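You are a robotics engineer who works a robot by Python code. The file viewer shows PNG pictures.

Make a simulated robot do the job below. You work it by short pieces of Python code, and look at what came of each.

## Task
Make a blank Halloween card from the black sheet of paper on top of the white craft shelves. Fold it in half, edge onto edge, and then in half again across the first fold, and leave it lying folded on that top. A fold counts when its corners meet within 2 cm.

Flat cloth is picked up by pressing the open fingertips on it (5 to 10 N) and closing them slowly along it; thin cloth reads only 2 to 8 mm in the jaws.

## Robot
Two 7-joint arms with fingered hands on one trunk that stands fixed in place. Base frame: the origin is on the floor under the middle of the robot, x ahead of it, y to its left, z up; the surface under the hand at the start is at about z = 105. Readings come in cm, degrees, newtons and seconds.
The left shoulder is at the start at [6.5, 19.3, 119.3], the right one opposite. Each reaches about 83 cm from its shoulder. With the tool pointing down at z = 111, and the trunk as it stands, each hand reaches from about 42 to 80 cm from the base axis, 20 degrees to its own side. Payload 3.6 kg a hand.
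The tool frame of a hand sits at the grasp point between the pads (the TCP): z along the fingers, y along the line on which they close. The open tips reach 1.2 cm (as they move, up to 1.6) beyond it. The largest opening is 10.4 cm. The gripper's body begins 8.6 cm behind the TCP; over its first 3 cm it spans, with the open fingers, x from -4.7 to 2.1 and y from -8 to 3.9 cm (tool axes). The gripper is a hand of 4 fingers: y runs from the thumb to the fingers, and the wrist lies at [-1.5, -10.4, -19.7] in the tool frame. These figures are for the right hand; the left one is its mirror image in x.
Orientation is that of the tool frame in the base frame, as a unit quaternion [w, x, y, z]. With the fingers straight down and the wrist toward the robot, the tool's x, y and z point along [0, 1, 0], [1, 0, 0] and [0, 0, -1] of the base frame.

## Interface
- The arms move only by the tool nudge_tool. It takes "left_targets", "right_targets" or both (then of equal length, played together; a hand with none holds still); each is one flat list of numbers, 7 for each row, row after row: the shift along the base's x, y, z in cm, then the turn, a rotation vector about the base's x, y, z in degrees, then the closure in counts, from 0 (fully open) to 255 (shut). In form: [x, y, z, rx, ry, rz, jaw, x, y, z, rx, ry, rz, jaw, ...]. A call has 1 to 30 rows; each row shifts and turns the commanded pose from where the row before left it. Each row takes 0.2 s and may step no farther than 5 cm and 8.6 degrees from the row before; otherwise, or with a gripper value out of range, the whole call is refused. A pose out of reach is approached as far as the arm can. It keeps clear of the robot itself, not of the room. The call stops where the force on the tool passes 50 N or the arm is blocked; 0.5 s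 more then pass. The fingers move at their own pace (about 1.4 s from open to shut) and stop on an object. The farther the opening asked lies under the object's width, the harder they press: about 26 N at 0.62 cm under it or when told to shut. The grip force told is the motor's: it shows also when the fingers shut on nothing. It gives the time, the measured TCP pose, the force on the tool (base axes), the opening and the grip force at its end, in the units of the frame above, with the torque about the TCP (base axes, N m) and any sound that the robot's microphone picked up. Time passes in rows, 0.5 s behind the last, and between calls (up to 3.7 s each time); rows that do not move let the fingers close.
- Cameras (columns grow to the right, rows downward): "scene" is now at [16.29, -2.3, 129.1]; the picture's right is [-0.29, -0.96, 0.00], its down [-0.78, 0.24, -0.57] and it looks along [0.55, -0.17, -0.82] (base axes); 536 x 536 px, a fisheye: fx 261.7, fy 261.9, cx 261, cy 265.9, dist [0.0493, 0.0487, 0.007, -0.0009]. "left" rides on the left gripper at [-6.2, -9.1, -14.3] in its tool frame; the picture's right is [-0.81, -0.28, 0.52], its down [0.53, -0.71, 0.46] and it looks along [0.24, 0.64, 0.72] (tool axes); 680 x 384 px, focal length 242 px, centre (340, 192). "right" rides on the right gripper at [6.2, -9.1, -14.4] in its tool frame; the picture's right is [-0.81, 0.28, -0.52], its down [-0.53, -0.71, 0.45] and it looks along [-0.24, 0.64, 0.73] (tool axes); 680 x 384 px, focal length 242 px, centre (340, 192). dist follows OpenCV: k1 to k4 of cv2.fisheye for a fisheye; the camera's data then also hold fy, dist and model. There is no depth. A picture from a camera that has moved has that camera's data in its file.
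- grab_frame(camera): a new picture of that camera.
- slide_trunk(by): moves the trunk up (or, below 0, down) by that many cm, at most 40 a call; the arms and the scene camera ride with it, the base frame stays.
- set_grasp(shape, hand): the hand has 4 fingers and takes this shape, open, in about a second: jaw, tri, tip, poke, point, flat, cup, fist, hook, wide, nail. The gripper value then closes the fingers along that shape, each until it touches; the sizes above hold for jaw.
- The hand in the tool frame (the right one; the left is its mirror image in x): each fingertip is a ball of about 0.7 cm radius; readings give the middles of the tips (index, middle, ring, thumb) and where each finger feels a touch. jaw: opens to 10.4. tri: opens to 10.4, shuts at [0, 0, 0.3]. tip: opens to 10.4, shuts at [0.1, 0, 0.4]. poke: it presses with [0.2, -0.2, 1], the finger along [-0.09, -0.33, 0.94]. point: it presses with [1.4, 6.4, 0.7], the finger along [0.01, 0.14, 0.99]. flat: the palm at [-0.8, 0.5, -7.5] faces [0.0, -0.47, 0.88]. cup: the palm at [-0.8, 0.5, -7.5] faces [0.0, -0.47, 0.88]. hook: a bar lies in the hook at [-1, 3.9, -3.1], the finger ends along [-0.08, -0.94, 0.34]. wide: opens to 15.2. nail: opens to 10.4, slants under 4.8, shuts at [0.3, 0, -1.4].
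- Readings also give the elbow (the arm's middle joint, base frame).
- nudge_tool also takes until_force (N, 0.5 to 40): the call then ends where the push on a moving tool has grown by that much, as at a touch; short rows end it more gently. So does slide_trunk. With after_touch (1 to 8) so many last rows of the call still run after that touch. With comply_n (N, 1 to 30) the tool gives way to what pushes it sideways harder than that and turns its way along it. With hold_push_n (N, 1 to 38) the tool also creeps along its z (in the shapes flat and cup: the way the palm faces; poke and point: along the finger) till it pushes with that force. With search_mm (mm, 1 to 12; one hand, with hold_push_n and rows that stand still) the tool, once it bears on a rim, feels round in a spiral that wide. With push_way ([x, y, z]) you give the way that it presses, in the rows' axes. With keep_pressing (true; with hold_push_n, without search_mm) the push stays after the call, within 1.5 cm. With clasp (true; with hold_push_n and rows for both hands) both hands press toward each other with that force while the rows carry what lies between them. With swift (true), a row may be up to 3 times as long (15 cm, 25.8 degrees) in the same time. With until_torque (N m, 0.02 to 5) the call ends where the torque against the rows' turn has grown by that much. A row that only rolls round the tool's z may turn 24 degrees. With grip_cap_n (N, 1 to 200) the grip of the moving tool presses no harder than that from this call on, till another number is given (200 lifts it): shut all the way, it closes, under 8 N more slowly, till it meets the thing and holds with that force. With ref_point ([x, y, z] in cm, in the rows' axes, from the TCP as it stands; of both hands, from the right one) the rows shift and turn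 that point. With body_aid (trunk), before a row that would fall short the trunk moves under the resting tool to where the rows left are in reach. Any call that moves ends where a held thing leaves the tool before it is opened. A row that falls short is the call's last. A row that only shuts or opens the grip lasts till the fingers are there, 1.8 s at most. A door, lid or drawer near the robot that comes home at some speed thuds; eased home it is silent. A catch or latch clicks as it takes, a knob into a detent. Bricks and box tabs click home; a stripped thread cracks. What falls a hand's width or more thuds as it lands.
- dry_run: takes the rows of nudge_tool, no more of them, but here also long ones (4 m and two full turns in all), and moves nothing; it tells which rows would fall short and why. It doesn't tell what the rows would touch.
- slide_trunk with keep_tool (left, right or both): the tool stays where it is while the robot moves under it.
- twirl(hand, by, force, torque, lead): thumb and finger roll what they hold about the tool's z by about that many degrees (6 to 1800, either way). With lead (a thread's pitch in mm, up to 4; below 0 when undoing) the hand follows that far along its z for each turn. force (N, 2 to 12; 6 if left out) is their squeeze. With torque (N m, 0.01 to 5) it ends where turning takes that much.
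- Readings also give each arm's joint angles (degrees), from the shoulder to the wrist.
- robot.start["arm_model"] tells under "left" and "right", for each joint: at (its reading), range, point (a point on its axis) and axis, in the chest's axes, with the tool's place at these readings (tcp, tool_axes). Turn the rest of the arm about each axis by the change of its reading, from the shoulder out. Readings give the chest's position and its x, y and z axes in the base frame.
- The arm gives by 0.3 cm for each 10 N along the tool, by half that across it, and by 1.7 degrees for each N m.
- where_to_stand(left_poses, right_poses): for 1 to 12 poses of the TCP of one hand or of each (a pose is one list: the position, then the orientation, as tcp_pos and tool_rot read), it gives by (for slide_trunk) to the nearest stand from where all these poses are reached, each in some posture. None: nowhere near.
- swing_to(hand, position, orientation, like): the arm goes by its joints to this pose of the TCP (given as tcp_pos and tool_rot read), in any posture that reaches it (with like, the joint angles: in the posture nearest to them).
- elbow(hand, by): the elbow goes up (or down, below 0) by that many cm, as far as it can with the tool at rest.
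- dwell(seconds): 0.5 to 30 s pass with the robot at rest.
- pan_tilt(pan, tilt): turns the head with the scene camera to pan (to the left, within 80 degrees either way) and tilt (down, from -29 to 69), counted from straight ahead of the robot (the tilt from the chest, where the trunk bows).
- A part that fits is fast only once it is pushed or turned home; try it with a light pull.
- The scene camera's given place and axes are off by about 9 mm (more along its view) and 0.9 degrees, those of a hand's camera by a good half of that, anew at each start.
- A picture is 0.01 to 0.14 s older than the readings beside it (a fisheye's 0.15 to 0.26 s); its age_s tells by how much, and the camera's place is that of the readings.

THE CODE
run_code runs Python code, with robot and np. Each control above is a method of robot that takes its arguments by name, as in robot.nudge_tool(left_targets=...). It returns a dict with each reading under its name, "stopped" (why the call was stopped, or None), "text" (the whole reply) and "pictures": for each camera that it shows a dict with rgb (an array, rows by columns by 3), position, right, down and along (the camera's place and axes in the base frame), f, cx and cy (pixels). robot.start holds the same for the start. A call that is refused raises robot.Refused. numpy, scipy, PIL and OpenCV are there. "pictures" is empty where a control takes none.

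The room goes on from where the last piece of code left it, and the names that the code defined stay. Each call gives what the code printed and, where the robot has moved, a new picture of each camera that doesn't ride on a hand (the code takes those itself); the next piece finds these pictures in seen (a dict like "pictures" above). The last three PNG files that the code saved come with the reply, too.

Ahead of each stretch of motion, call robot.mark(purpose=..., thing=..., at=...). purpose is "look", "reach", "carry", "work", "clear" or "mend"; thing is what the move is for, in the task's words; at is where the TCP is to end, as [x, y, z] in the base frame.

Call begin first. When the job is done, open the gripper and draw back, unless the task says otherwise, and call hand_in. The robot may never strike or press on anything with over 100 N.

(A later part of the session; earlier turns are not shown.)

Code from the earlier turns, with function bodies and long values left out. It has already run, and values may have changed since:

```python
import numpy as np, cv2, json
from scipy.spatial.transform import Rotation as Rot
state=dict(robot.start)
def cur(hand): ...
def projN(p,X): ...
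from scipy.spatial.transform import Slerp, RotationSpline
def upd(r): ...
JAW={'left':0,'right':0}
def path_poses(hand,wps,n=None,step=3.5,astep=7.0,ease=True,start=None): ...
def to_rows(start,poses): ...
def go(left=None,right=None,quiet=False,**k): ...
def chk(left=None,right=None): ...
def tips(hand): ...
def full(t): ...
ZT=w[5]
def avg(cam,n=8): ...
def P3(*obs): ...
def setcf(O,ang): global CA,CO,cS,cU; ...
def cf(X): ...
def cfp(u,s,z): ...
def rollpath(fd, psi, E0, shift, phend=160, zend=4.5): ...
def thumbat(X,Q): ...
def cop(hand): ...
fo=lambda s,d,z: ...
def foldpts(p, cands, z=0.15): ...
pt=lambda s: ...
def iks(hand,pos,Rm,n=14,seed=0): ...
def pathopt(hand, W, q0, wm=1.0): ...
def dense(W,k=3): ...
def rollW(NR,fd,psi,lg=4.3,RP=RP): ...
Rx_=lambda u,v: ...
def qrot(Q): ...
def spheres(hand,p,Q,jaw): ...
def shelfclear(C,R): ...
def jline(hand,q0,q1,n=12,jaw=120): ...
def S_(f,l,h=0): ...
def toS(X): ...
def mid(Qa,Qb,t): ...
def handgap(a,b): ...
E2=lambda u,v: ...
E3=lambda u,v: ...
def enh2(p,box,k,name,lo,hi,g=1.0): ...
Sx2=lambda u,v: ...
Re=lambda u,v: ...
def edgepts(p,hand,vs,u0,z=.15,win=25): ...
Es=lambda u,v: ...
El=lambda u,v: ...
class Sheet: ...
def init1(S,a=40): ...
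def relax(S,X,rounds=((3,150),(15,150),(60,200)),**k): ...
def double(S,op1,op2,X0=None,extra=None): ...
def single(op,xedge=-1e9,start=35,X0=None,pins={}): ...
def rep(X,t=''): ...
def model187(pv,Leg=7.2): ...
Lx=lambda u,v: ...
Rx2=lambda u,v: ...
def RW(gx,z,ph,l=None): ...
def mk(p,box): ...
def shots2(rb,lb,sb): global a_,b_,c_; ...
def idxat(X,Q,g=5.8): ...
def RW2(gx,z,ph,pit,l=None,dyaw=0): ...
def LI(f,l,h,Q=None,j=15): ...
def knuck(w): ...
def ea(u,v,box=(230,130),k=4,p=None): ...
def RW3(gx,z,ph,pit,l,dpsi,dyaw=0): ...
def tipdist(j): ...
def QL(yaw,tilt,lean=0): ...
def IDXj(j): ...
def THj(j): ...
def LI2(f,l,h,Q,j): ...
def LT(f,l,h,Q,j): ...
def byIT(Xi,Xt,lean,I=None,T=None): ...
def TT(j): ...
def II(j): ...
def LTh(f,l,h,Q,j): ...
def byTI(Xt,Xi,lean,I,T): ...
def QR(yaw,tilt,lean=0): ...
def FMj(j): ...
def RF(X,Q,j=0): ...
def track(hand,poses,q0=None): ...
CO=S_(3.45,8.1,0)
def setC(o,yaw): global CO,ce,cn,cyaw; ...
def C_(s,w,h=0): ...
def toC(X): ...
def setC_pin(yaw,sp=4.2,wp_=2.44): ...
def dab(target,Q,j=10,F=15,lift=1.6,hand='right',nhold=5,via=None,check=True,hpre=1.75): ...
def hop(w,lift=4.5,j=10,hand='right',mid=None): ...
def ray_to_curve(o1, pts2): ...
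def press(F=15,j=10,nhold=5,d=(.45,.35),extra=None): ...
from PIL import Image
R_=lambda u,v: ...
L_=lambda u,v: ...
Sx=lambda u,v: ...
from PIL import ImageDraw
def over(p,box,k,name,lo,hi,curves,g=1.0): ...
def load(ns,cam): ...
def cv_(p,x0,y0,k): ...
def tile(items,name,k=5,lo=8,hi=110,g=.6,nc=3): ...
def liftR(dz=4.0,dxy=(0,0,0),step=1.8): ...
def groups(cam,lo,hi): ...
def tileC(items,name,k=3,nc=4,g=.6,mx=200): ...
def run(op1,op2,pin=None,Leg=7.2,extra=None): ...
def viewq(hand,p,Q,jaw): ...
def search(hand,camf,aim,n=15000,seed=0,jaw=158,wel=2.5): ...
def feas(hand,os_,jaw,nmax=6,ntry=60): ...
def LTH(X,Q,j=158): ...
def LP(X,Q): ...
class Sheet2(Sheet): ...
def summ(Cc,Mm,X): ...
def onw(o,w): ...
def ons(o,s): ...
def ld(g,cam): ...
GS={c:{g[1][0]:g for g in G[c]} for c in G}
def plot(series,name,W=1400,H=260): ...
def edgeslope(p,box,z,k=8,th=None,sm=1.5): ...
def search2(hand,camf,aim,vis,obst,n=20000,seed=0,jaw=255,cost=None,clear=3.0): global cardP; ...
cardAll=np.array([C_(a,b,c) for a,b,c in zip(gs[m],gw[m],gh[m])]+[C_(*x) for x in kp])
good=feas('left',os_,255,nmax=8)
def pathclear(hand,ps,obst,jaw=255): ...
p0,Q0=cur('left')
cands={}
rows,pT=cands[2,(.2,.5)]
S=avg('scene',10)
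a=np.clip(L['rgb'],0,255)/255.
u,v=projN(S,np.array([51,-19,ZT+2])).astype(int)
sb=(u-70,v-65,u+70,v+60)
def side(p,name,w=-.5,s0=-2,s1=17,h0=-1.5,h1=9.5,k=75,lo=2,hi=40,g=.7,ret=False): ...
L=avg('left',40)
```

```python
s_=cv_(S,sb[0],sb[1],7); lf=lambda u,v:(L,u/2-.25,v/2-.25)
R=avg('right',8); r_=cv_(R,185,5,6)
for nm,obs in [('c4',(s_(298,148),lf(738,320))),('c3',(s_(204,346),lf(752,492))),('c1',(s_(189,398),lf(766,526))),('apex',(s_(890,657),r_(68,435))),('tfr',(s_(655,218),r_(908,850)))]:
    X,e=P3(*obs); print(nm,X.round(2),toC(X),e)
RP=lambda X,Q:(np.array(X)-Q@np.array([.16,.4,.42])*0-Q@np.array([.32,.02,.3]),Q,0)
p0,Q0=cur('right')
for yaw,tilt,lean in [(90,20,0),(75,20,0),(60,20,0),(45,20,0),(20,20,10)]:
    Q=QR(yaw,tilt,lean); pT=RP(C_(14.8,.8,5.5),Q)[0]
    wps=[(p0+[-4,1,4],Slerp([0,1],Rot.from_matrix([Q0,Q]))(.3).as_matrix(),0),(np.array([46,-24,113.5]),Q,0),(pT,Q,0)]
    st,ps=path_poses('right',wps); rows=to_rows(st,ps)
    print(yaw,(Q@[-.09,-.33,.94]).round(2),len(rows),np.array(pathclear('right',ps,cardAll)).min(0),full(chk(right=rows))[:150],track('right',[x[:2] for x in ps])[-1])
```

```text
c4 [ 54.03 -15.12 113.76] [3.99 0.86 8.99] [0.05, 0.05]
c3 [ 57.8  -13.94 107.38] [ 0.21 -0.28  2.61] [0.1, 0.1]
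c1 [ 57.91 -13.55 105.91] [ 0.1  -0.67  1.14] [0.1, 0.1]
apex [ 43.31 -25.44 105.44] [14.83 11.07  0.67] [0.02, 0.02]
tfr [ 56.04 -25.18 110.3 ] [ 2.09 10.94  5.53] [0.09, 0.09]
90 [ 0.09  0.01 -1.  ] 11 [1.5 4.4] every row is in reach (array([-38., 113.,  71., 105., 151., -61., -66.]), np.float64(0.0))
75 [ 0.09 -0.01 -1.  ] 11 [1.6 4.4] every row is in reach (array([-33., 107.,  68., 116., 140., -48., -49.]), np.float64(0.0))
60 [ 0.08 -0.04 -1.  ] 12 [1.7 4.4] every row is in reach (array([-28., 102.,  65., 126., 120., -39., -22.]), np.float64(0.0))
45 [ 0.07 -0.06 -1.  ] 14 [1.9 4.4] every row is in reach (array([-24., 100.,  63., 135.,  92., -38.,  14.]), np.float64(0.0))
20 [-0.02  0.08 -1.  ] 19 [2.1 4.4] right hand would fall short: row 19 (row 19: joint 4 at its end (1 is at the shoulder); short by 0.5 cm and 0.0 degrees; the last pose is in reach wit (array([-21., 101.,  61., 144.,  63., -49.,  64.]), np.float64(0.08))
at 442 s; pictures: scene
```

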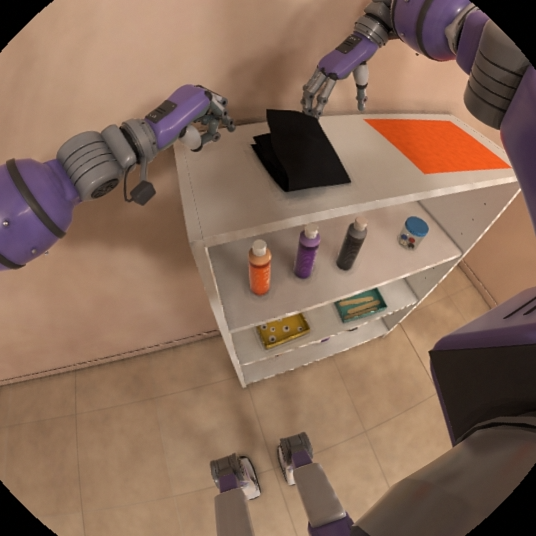

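```python
Qp=QR(75,20,0); X=C_(14.0,1.0,5.0); pT=RP(X,Qp)[0]
robot.mark(purpose='reach',thing='second fold of the black sheet',at=[float(x) for x in RP(C_(14.0,1.0,2.4),Qp)[0].round(1)])
r=upd(robot.set_grasp(shape='poke',hand='right')); JAW['right']=0; print(state['right_fingertips'])
p0,Q0=cur('right')
wps=[(p0+[-5,1.5,4],Slerp([0,1],Rot.from_matrix([Q0,Qp]))(.4).as_matrix(),0),(np.array([46,-21,113.0]),Qp,0),(pT,Qp,0),(RP(C_(14.0,1.0,2.4),Qp)[0],Qp,0)]
st,ps=path_poses('right',wps,step=3.0); rows=to_rows(st,ps); print(len(rows),full(chk(right=rows)))
r=go(right=rows); print(toC(tips('right')[0]))
L=avg('left',16); side(L,'a.png',lo=0,hi=70,g=.55)
```

```text
[[0.24, 0.36, 0.42], [-0.84, -0.23, -4.37], [-2.52, -0.67, -5.09], [1.09, -0.13, -3.86]]
13 every row is in reach
t 447.7 stopped None
  right [44.19, -15.51, 107.63] [0.024, 0.127, 0.977, 0.171] F [0.2, -0.7, 0.5] gap 0.0 0.0 q [-35.5, 107.1, 64.7, 115.1, 140.2, -45.1, -53.7]
   > right joints allow a turn about the tool's z of: [190.0, -160.0]
[14.02  0.88  2.61]
at 448 s; pictures: scene, a.png
```

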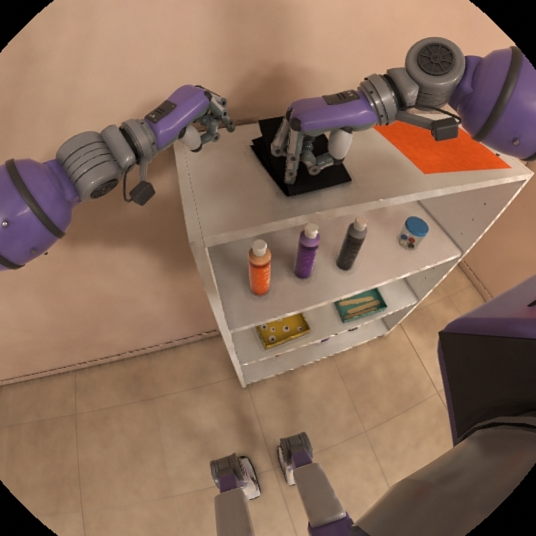

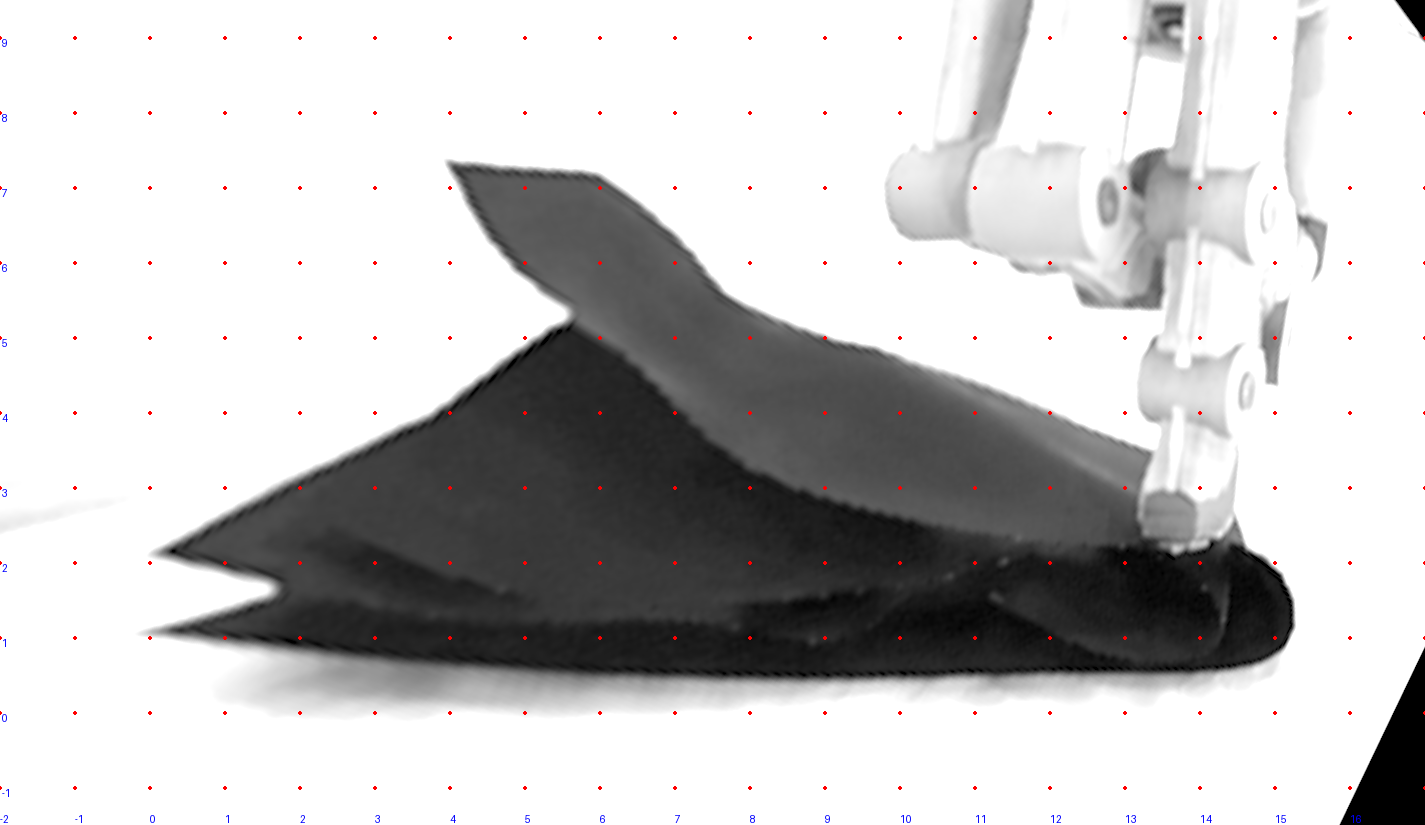

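```python
FTP=np.array([.24,.36,.42])
RP=lambda X,Q:(np.array(X)-Q@FTP,Q,0)
def goR(X,Q=None,n=None,step=1.0,**k):
    Q=Qp if Q is None else Q
    st,ps=path_poses('right',[RP(X,Q)],step=step,n=n); return go(right=to_rows(st,ps),quiet=True,**k)
def pressP(F,d=(.3,.2),nh=5,**k):
    r=go(right=[[0,0,-x,0,0,0,0] for x in d]+[[0,0,0,0,0,0,0]]*nh,hold_push_n=F,push_way=[0,0,-1],keep_pressing=True,quiet=True,**k)
    print(r['time'],r['stopped'],state['right_mean force'],state['left_contact_force'],toC(tips('right')[0]))
def zoom(name,n=16,**k):
    global L
    L=avg('left',n); kk=dict(w=.2,s0=8,s1=18,h0=-1,h1=4.5,k=140,lo=0,hi=70,g=.5); kk.update(k); side(L,name,**kk)
robot.mark(purpose='work',thing='second fold of the black sheet',at=[float(x) for x in RP(C_(14.5,1.0,1.0),Qp)[0].round(1)])
goR(C_(14.5,1.0,1.35),n=3); print(toC(tips('right')[0]),state['right_contact_force']); zoom('a.png')
pressP(10); zoom('x1.png')
```

```text
[14.58  1.33  1.19] [0.0, 0.2, 1.7]
450.8 None [0.22, -0.33, 9.79] [-0.5, -0.6, -0.5] [14.61  1.32  1.01]
at 451 s; pictures: scene, a.png, x1.png
```

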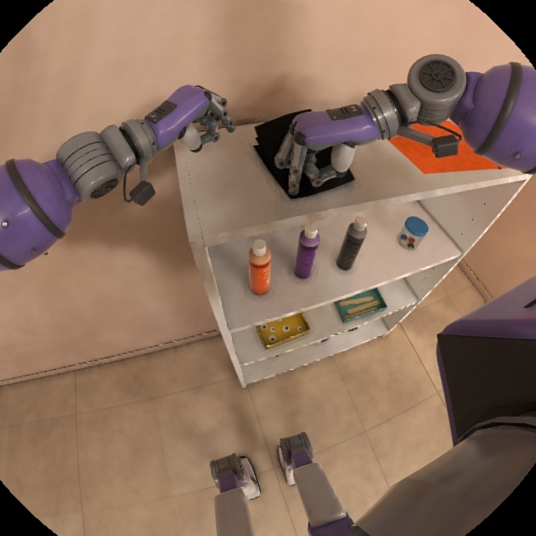

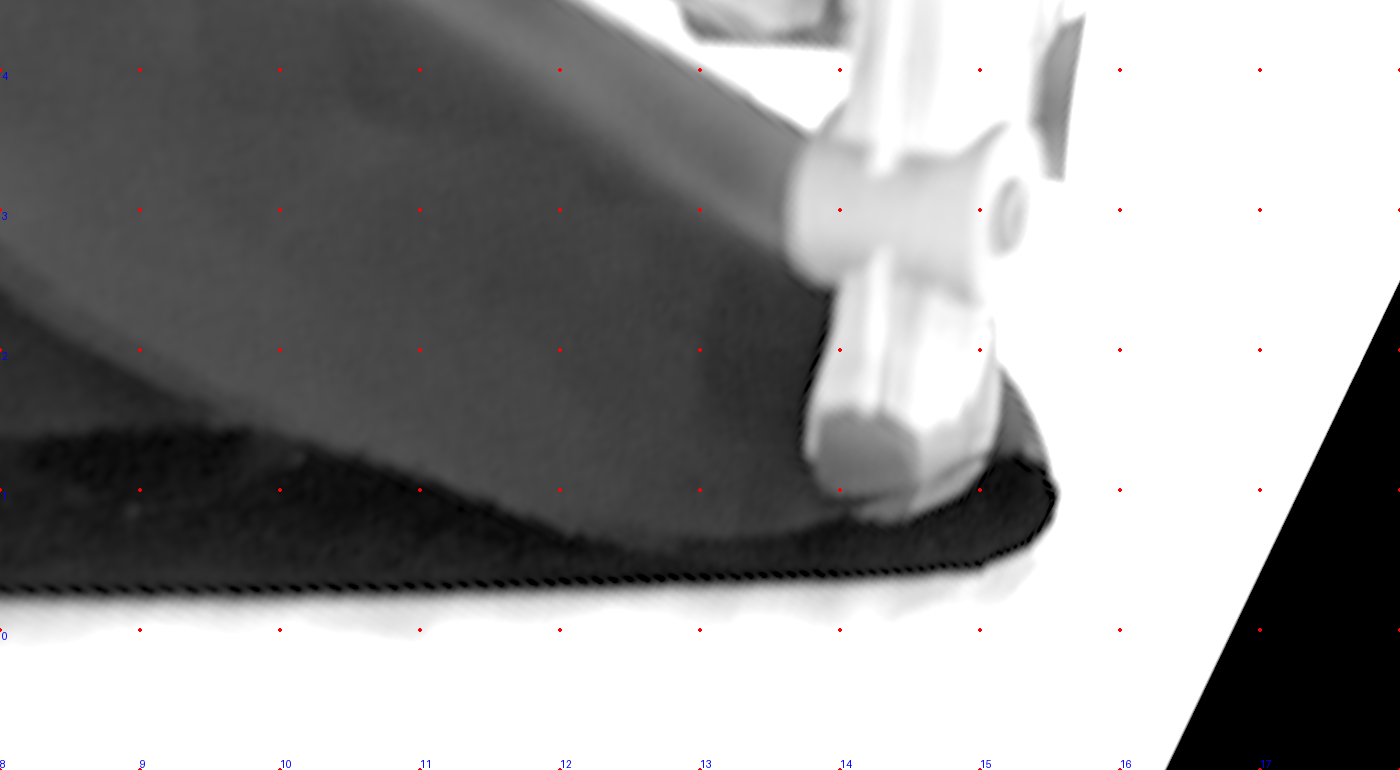

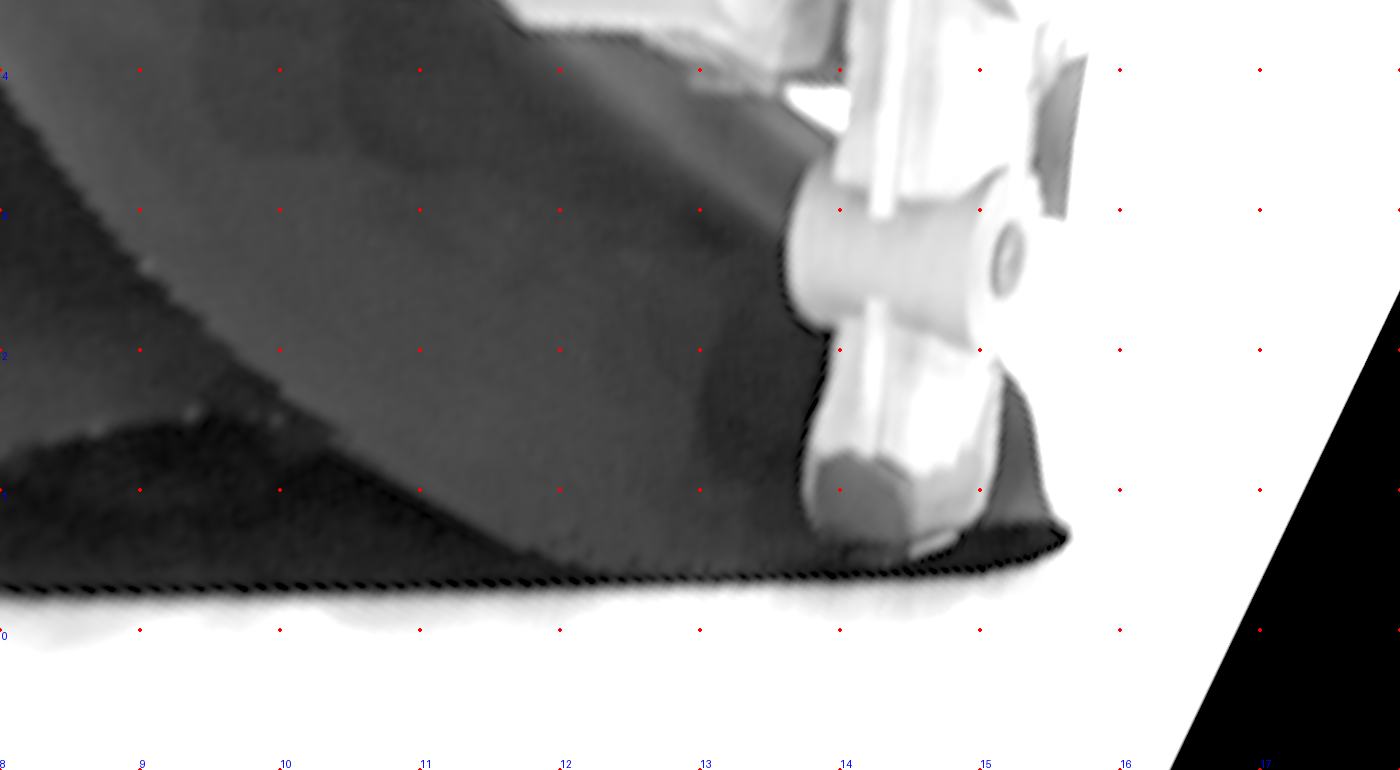

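```python
def liftP(dz=3.3,ds=0,dw=0,step=1.6):
    p,Qc=cur('right'); Fz=max(0,state['right_contact_force'][2])
    wps=[(p+[0,0,dz]-ce*ds-cn*dw,Qc,0)]
    if ds or dw: wps=[(p+[0,0,dz*.7],Qc,0)]+wps
    st,ps=path_poses('right',wps,step=step); go(right=to_rows((p-[0,0,.03*Fz],Qc),ps),quiet=True); print(toC(tips('right')[0]))
liftP(3.6)
L=avg('left',16); side(L,'a.png',w=.2,lo=0,hi=50,g=.55)
```

```text
[14.65  1.44  4.36]
at 452 s; pictures: scene, a.png
```

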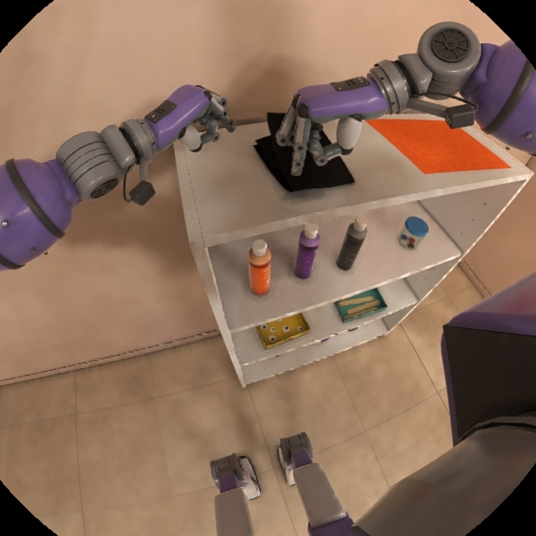

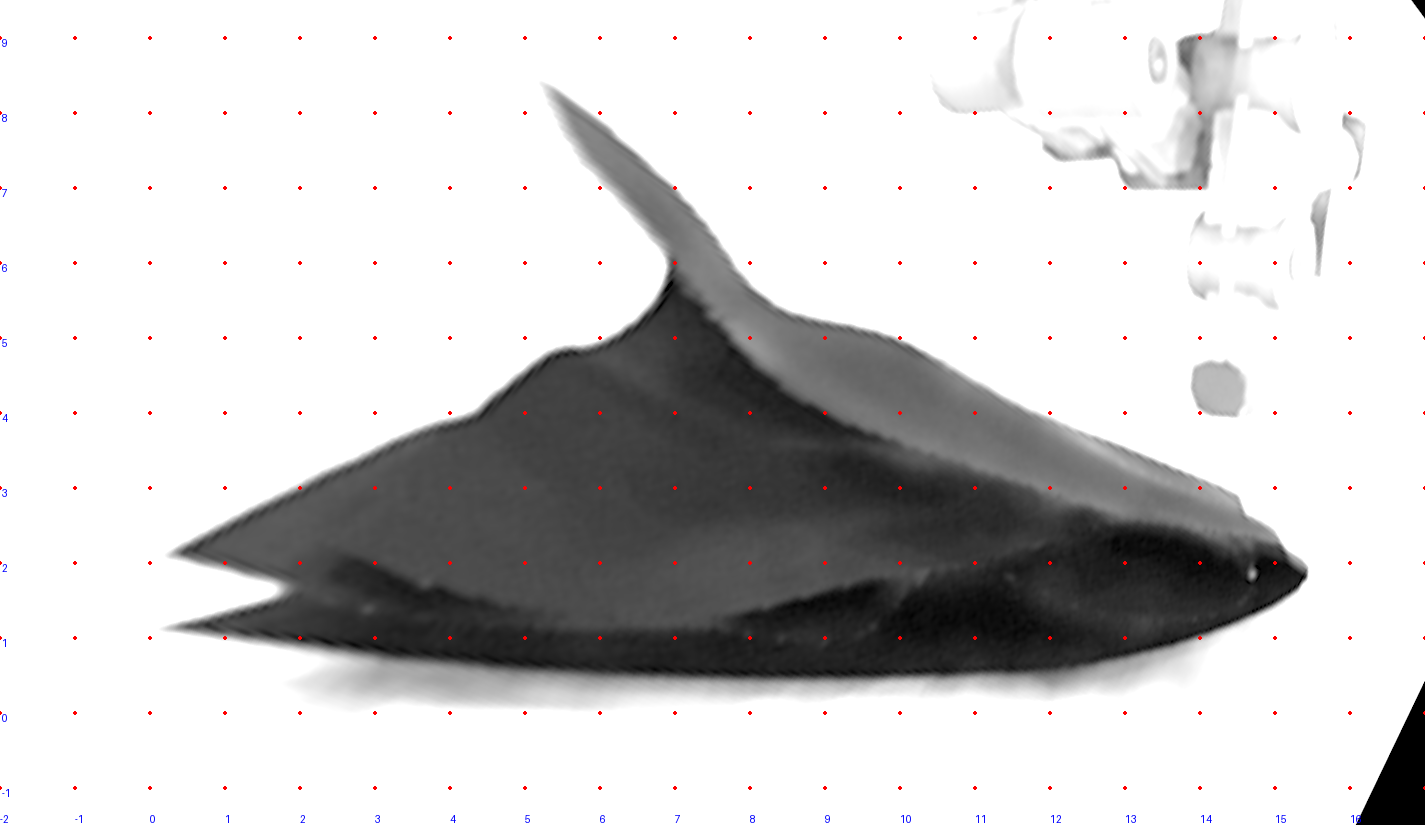

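```python
zoom('a.png',n=30,hi=40,s0=9,s1=17,k=170,h0=0,h1=4.2)
enh2(L,(560,120,620,190),14,'x1.png',0,45,.6)
S=avg('scene',8); enh2(S,sb,7,'s.png',10,130,.6)
R=avg('right',8); a=np.clip(R['rgb'],0,255)/255.; Image.fromarray(cv2.resize((a**0.55*255).astype(np.uint8),None,fx=2,fy=2,interpolation=cv2.INTER_CUBIC)).save('r.png')
```

```text
at 452 s; pictures: x1.png, s.png, r.png
```

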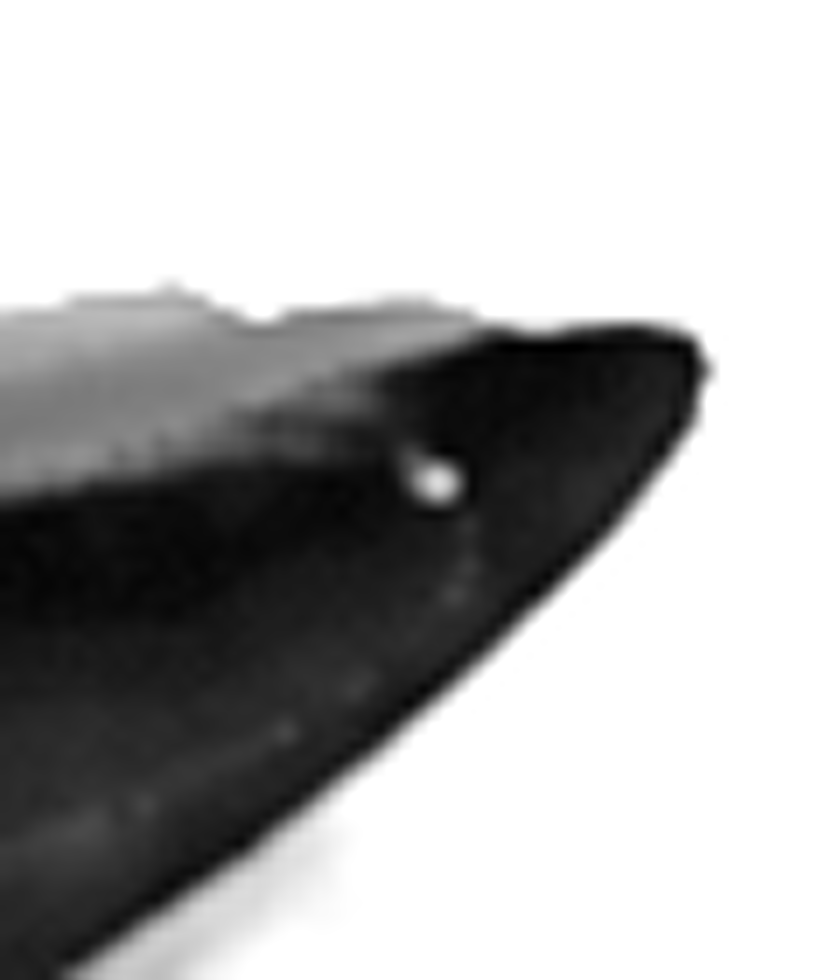

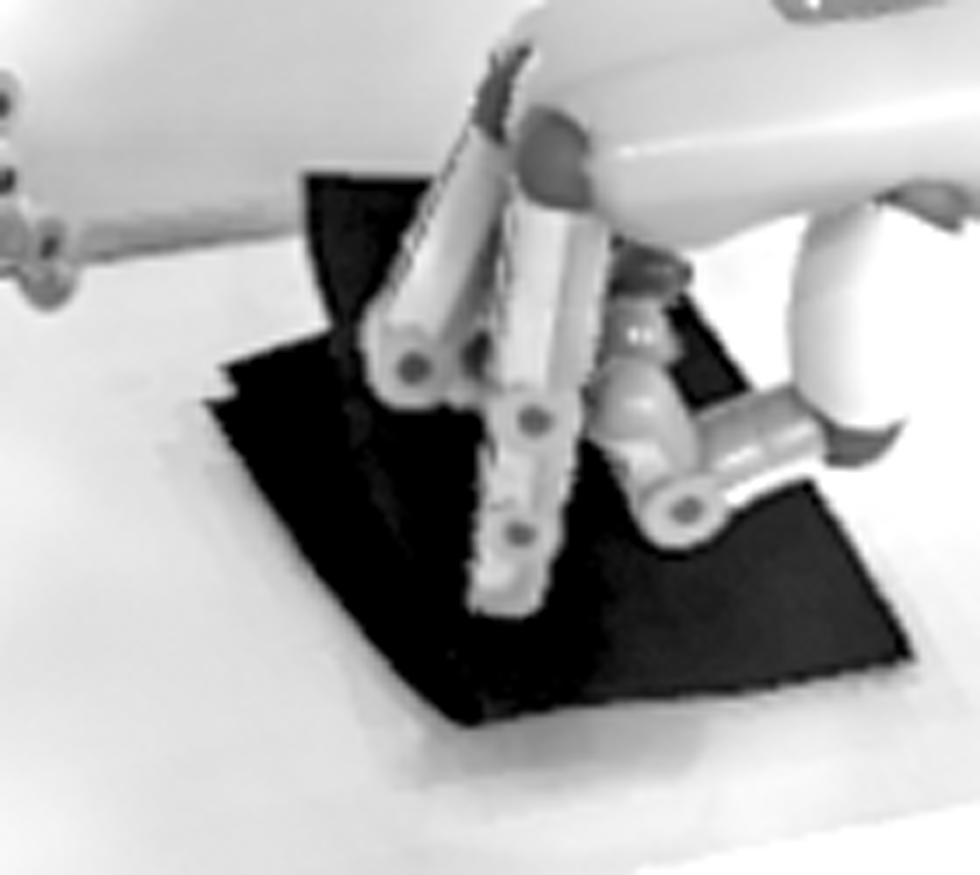

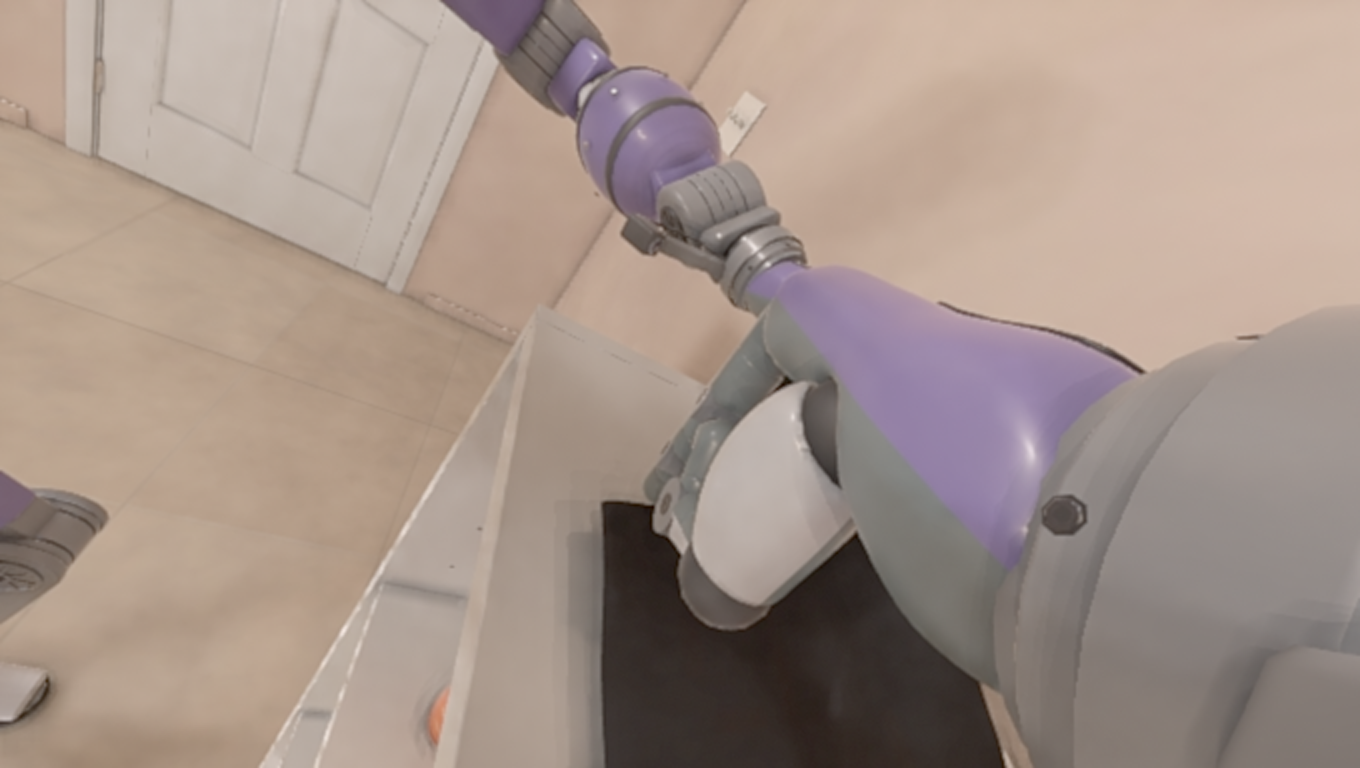

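View /workdir/runs/start0/a.png

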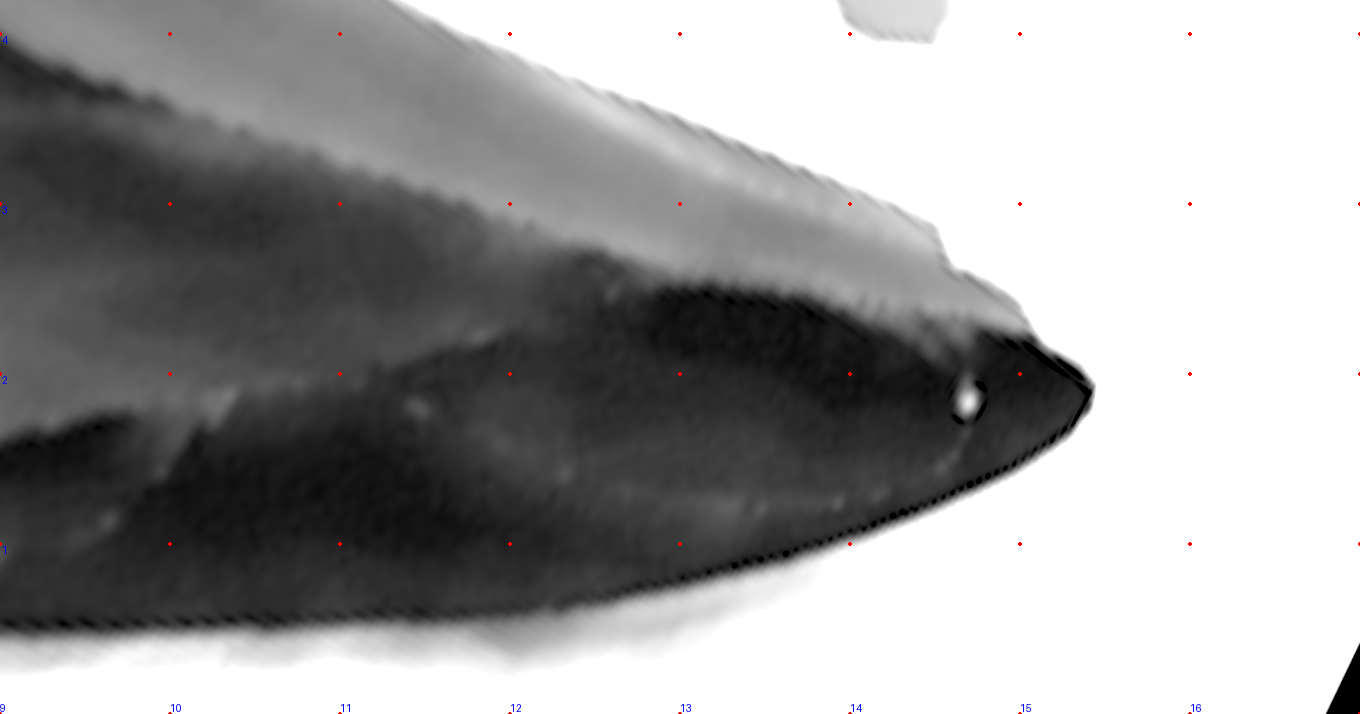

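```python
Lprev=L
goR(C_(15.05,1.0,1.3),step=1.3); print(toC(tips('right')[0]),state['right_contact_force'])
pressP(30,d=(.35,.3,.2),nh=10); zoom('x1.png',hi=50,s0=9,s1=17,k=170,h0=0,h1=4.2)
```

```text
[15.18  1.24  1.24] [-0.3, 0.3, 0.6]
456.4 None [-1.26, -2.04, 30.43] [-0.8, 0.4, -0.2] [15.09  1.11  0.92]
at 457 s; pictures: scene, x1.png
```

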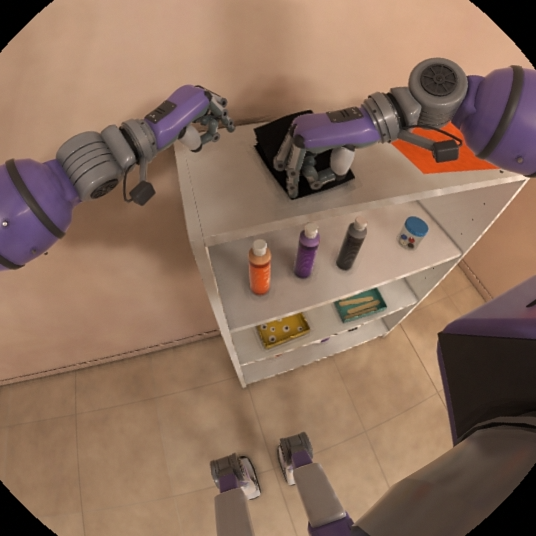

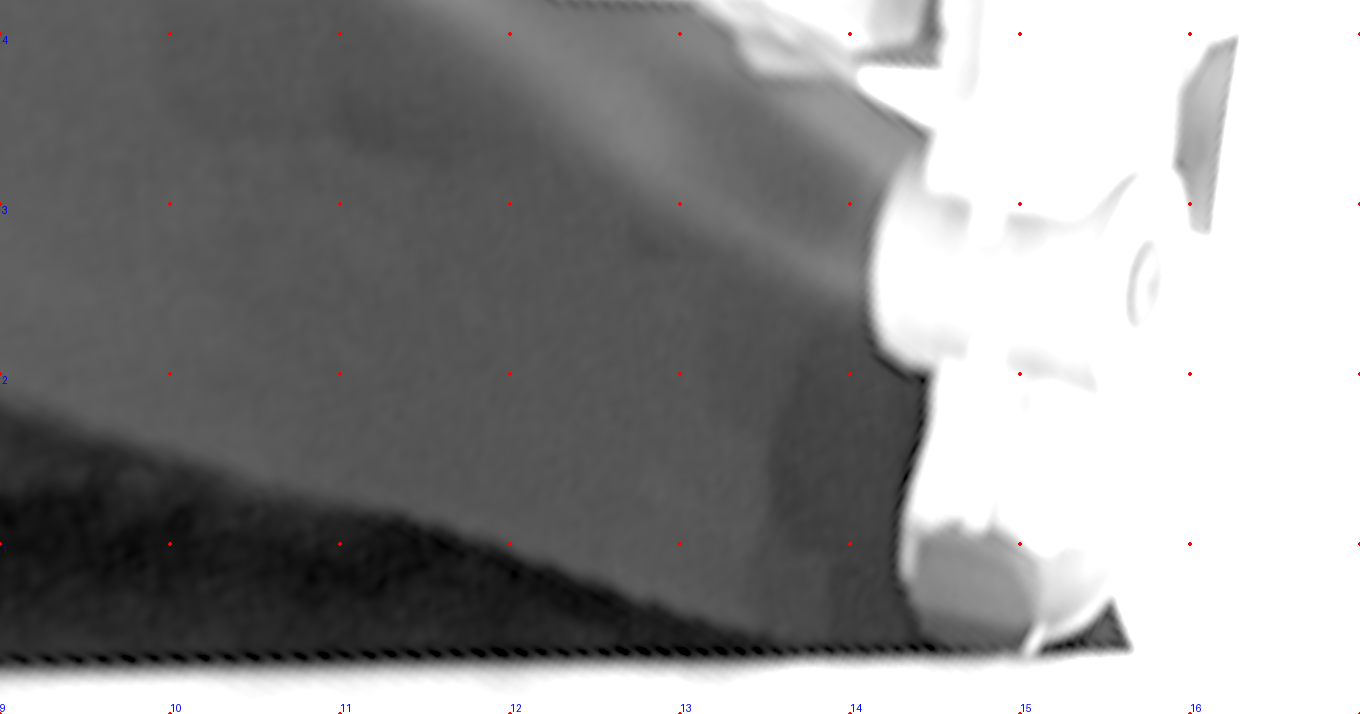

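```python
liftP(3.6,ds=0,dw=1.8)
L=avg('left',24); side(L,'a.png',w=.2,lo=0,hi=50,g=.55)
kk=dict(w=.2,s0=9,s1=17,h0=0,h1=4.2,k=110,lo=0,hi=40,g=.5,ret=True)
Image.fromarray(np.vstack([np.array(side(Lprev,'',**kk)),np.array(side(L,'',**kk))])).save('x1.png')
```

```text
[15.16  2.81  3.74]
at 459 s; pictures: scene, a.png, x1.png
```

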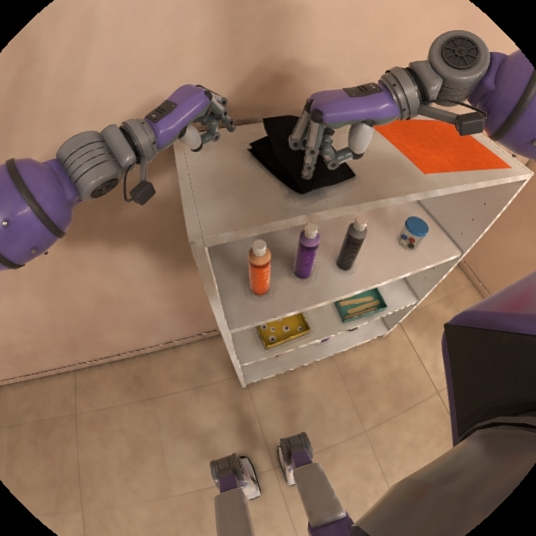

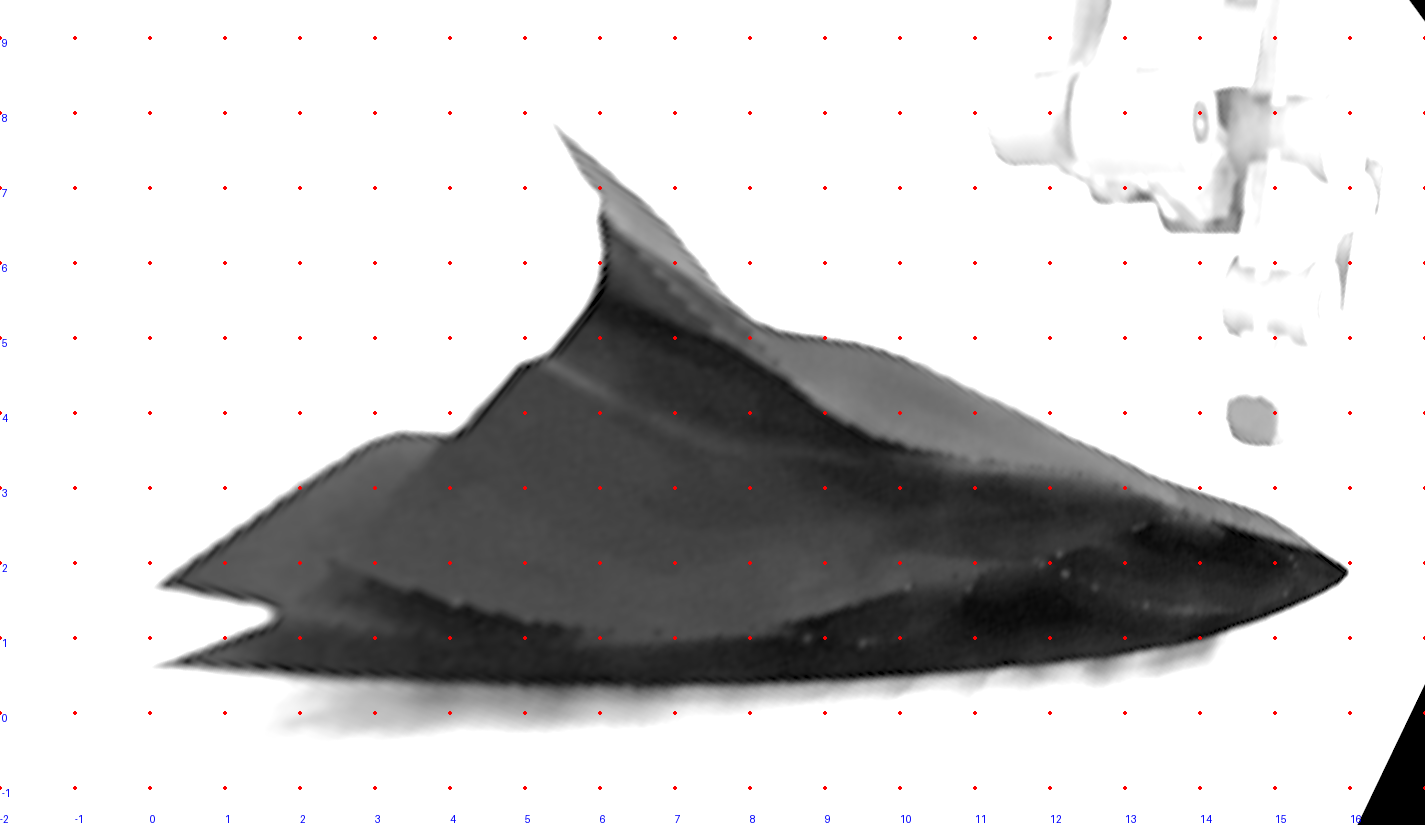

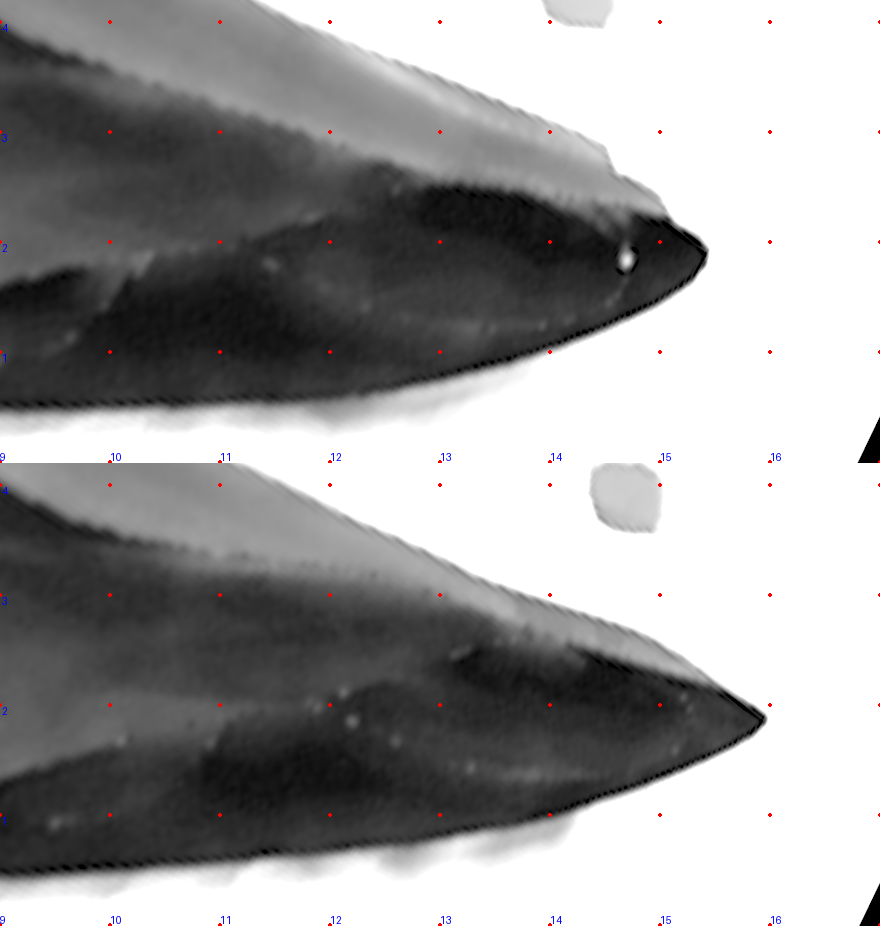

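```python
items=[]
for cam,n in [('left',3),('right',4),('left',193),('right',192),('left',268),('right',267)]:
    items.append((f'{cam}{n}',ld(GS[cam][n],cam),(0,0,680,384)))
tileC(items,'a.png',k=1,nc=2,mx=230,g=.8)
items=[]
for n in (0,185,194,269): items.append((n,ld(GS['scene'][n],'scene'),(130,40,536,290)))
tileC(items,'x1.png',k=2,nc=2,mx=240,g=.8)
```

```text
at 459 s; pictures: a.png, x1.png
```

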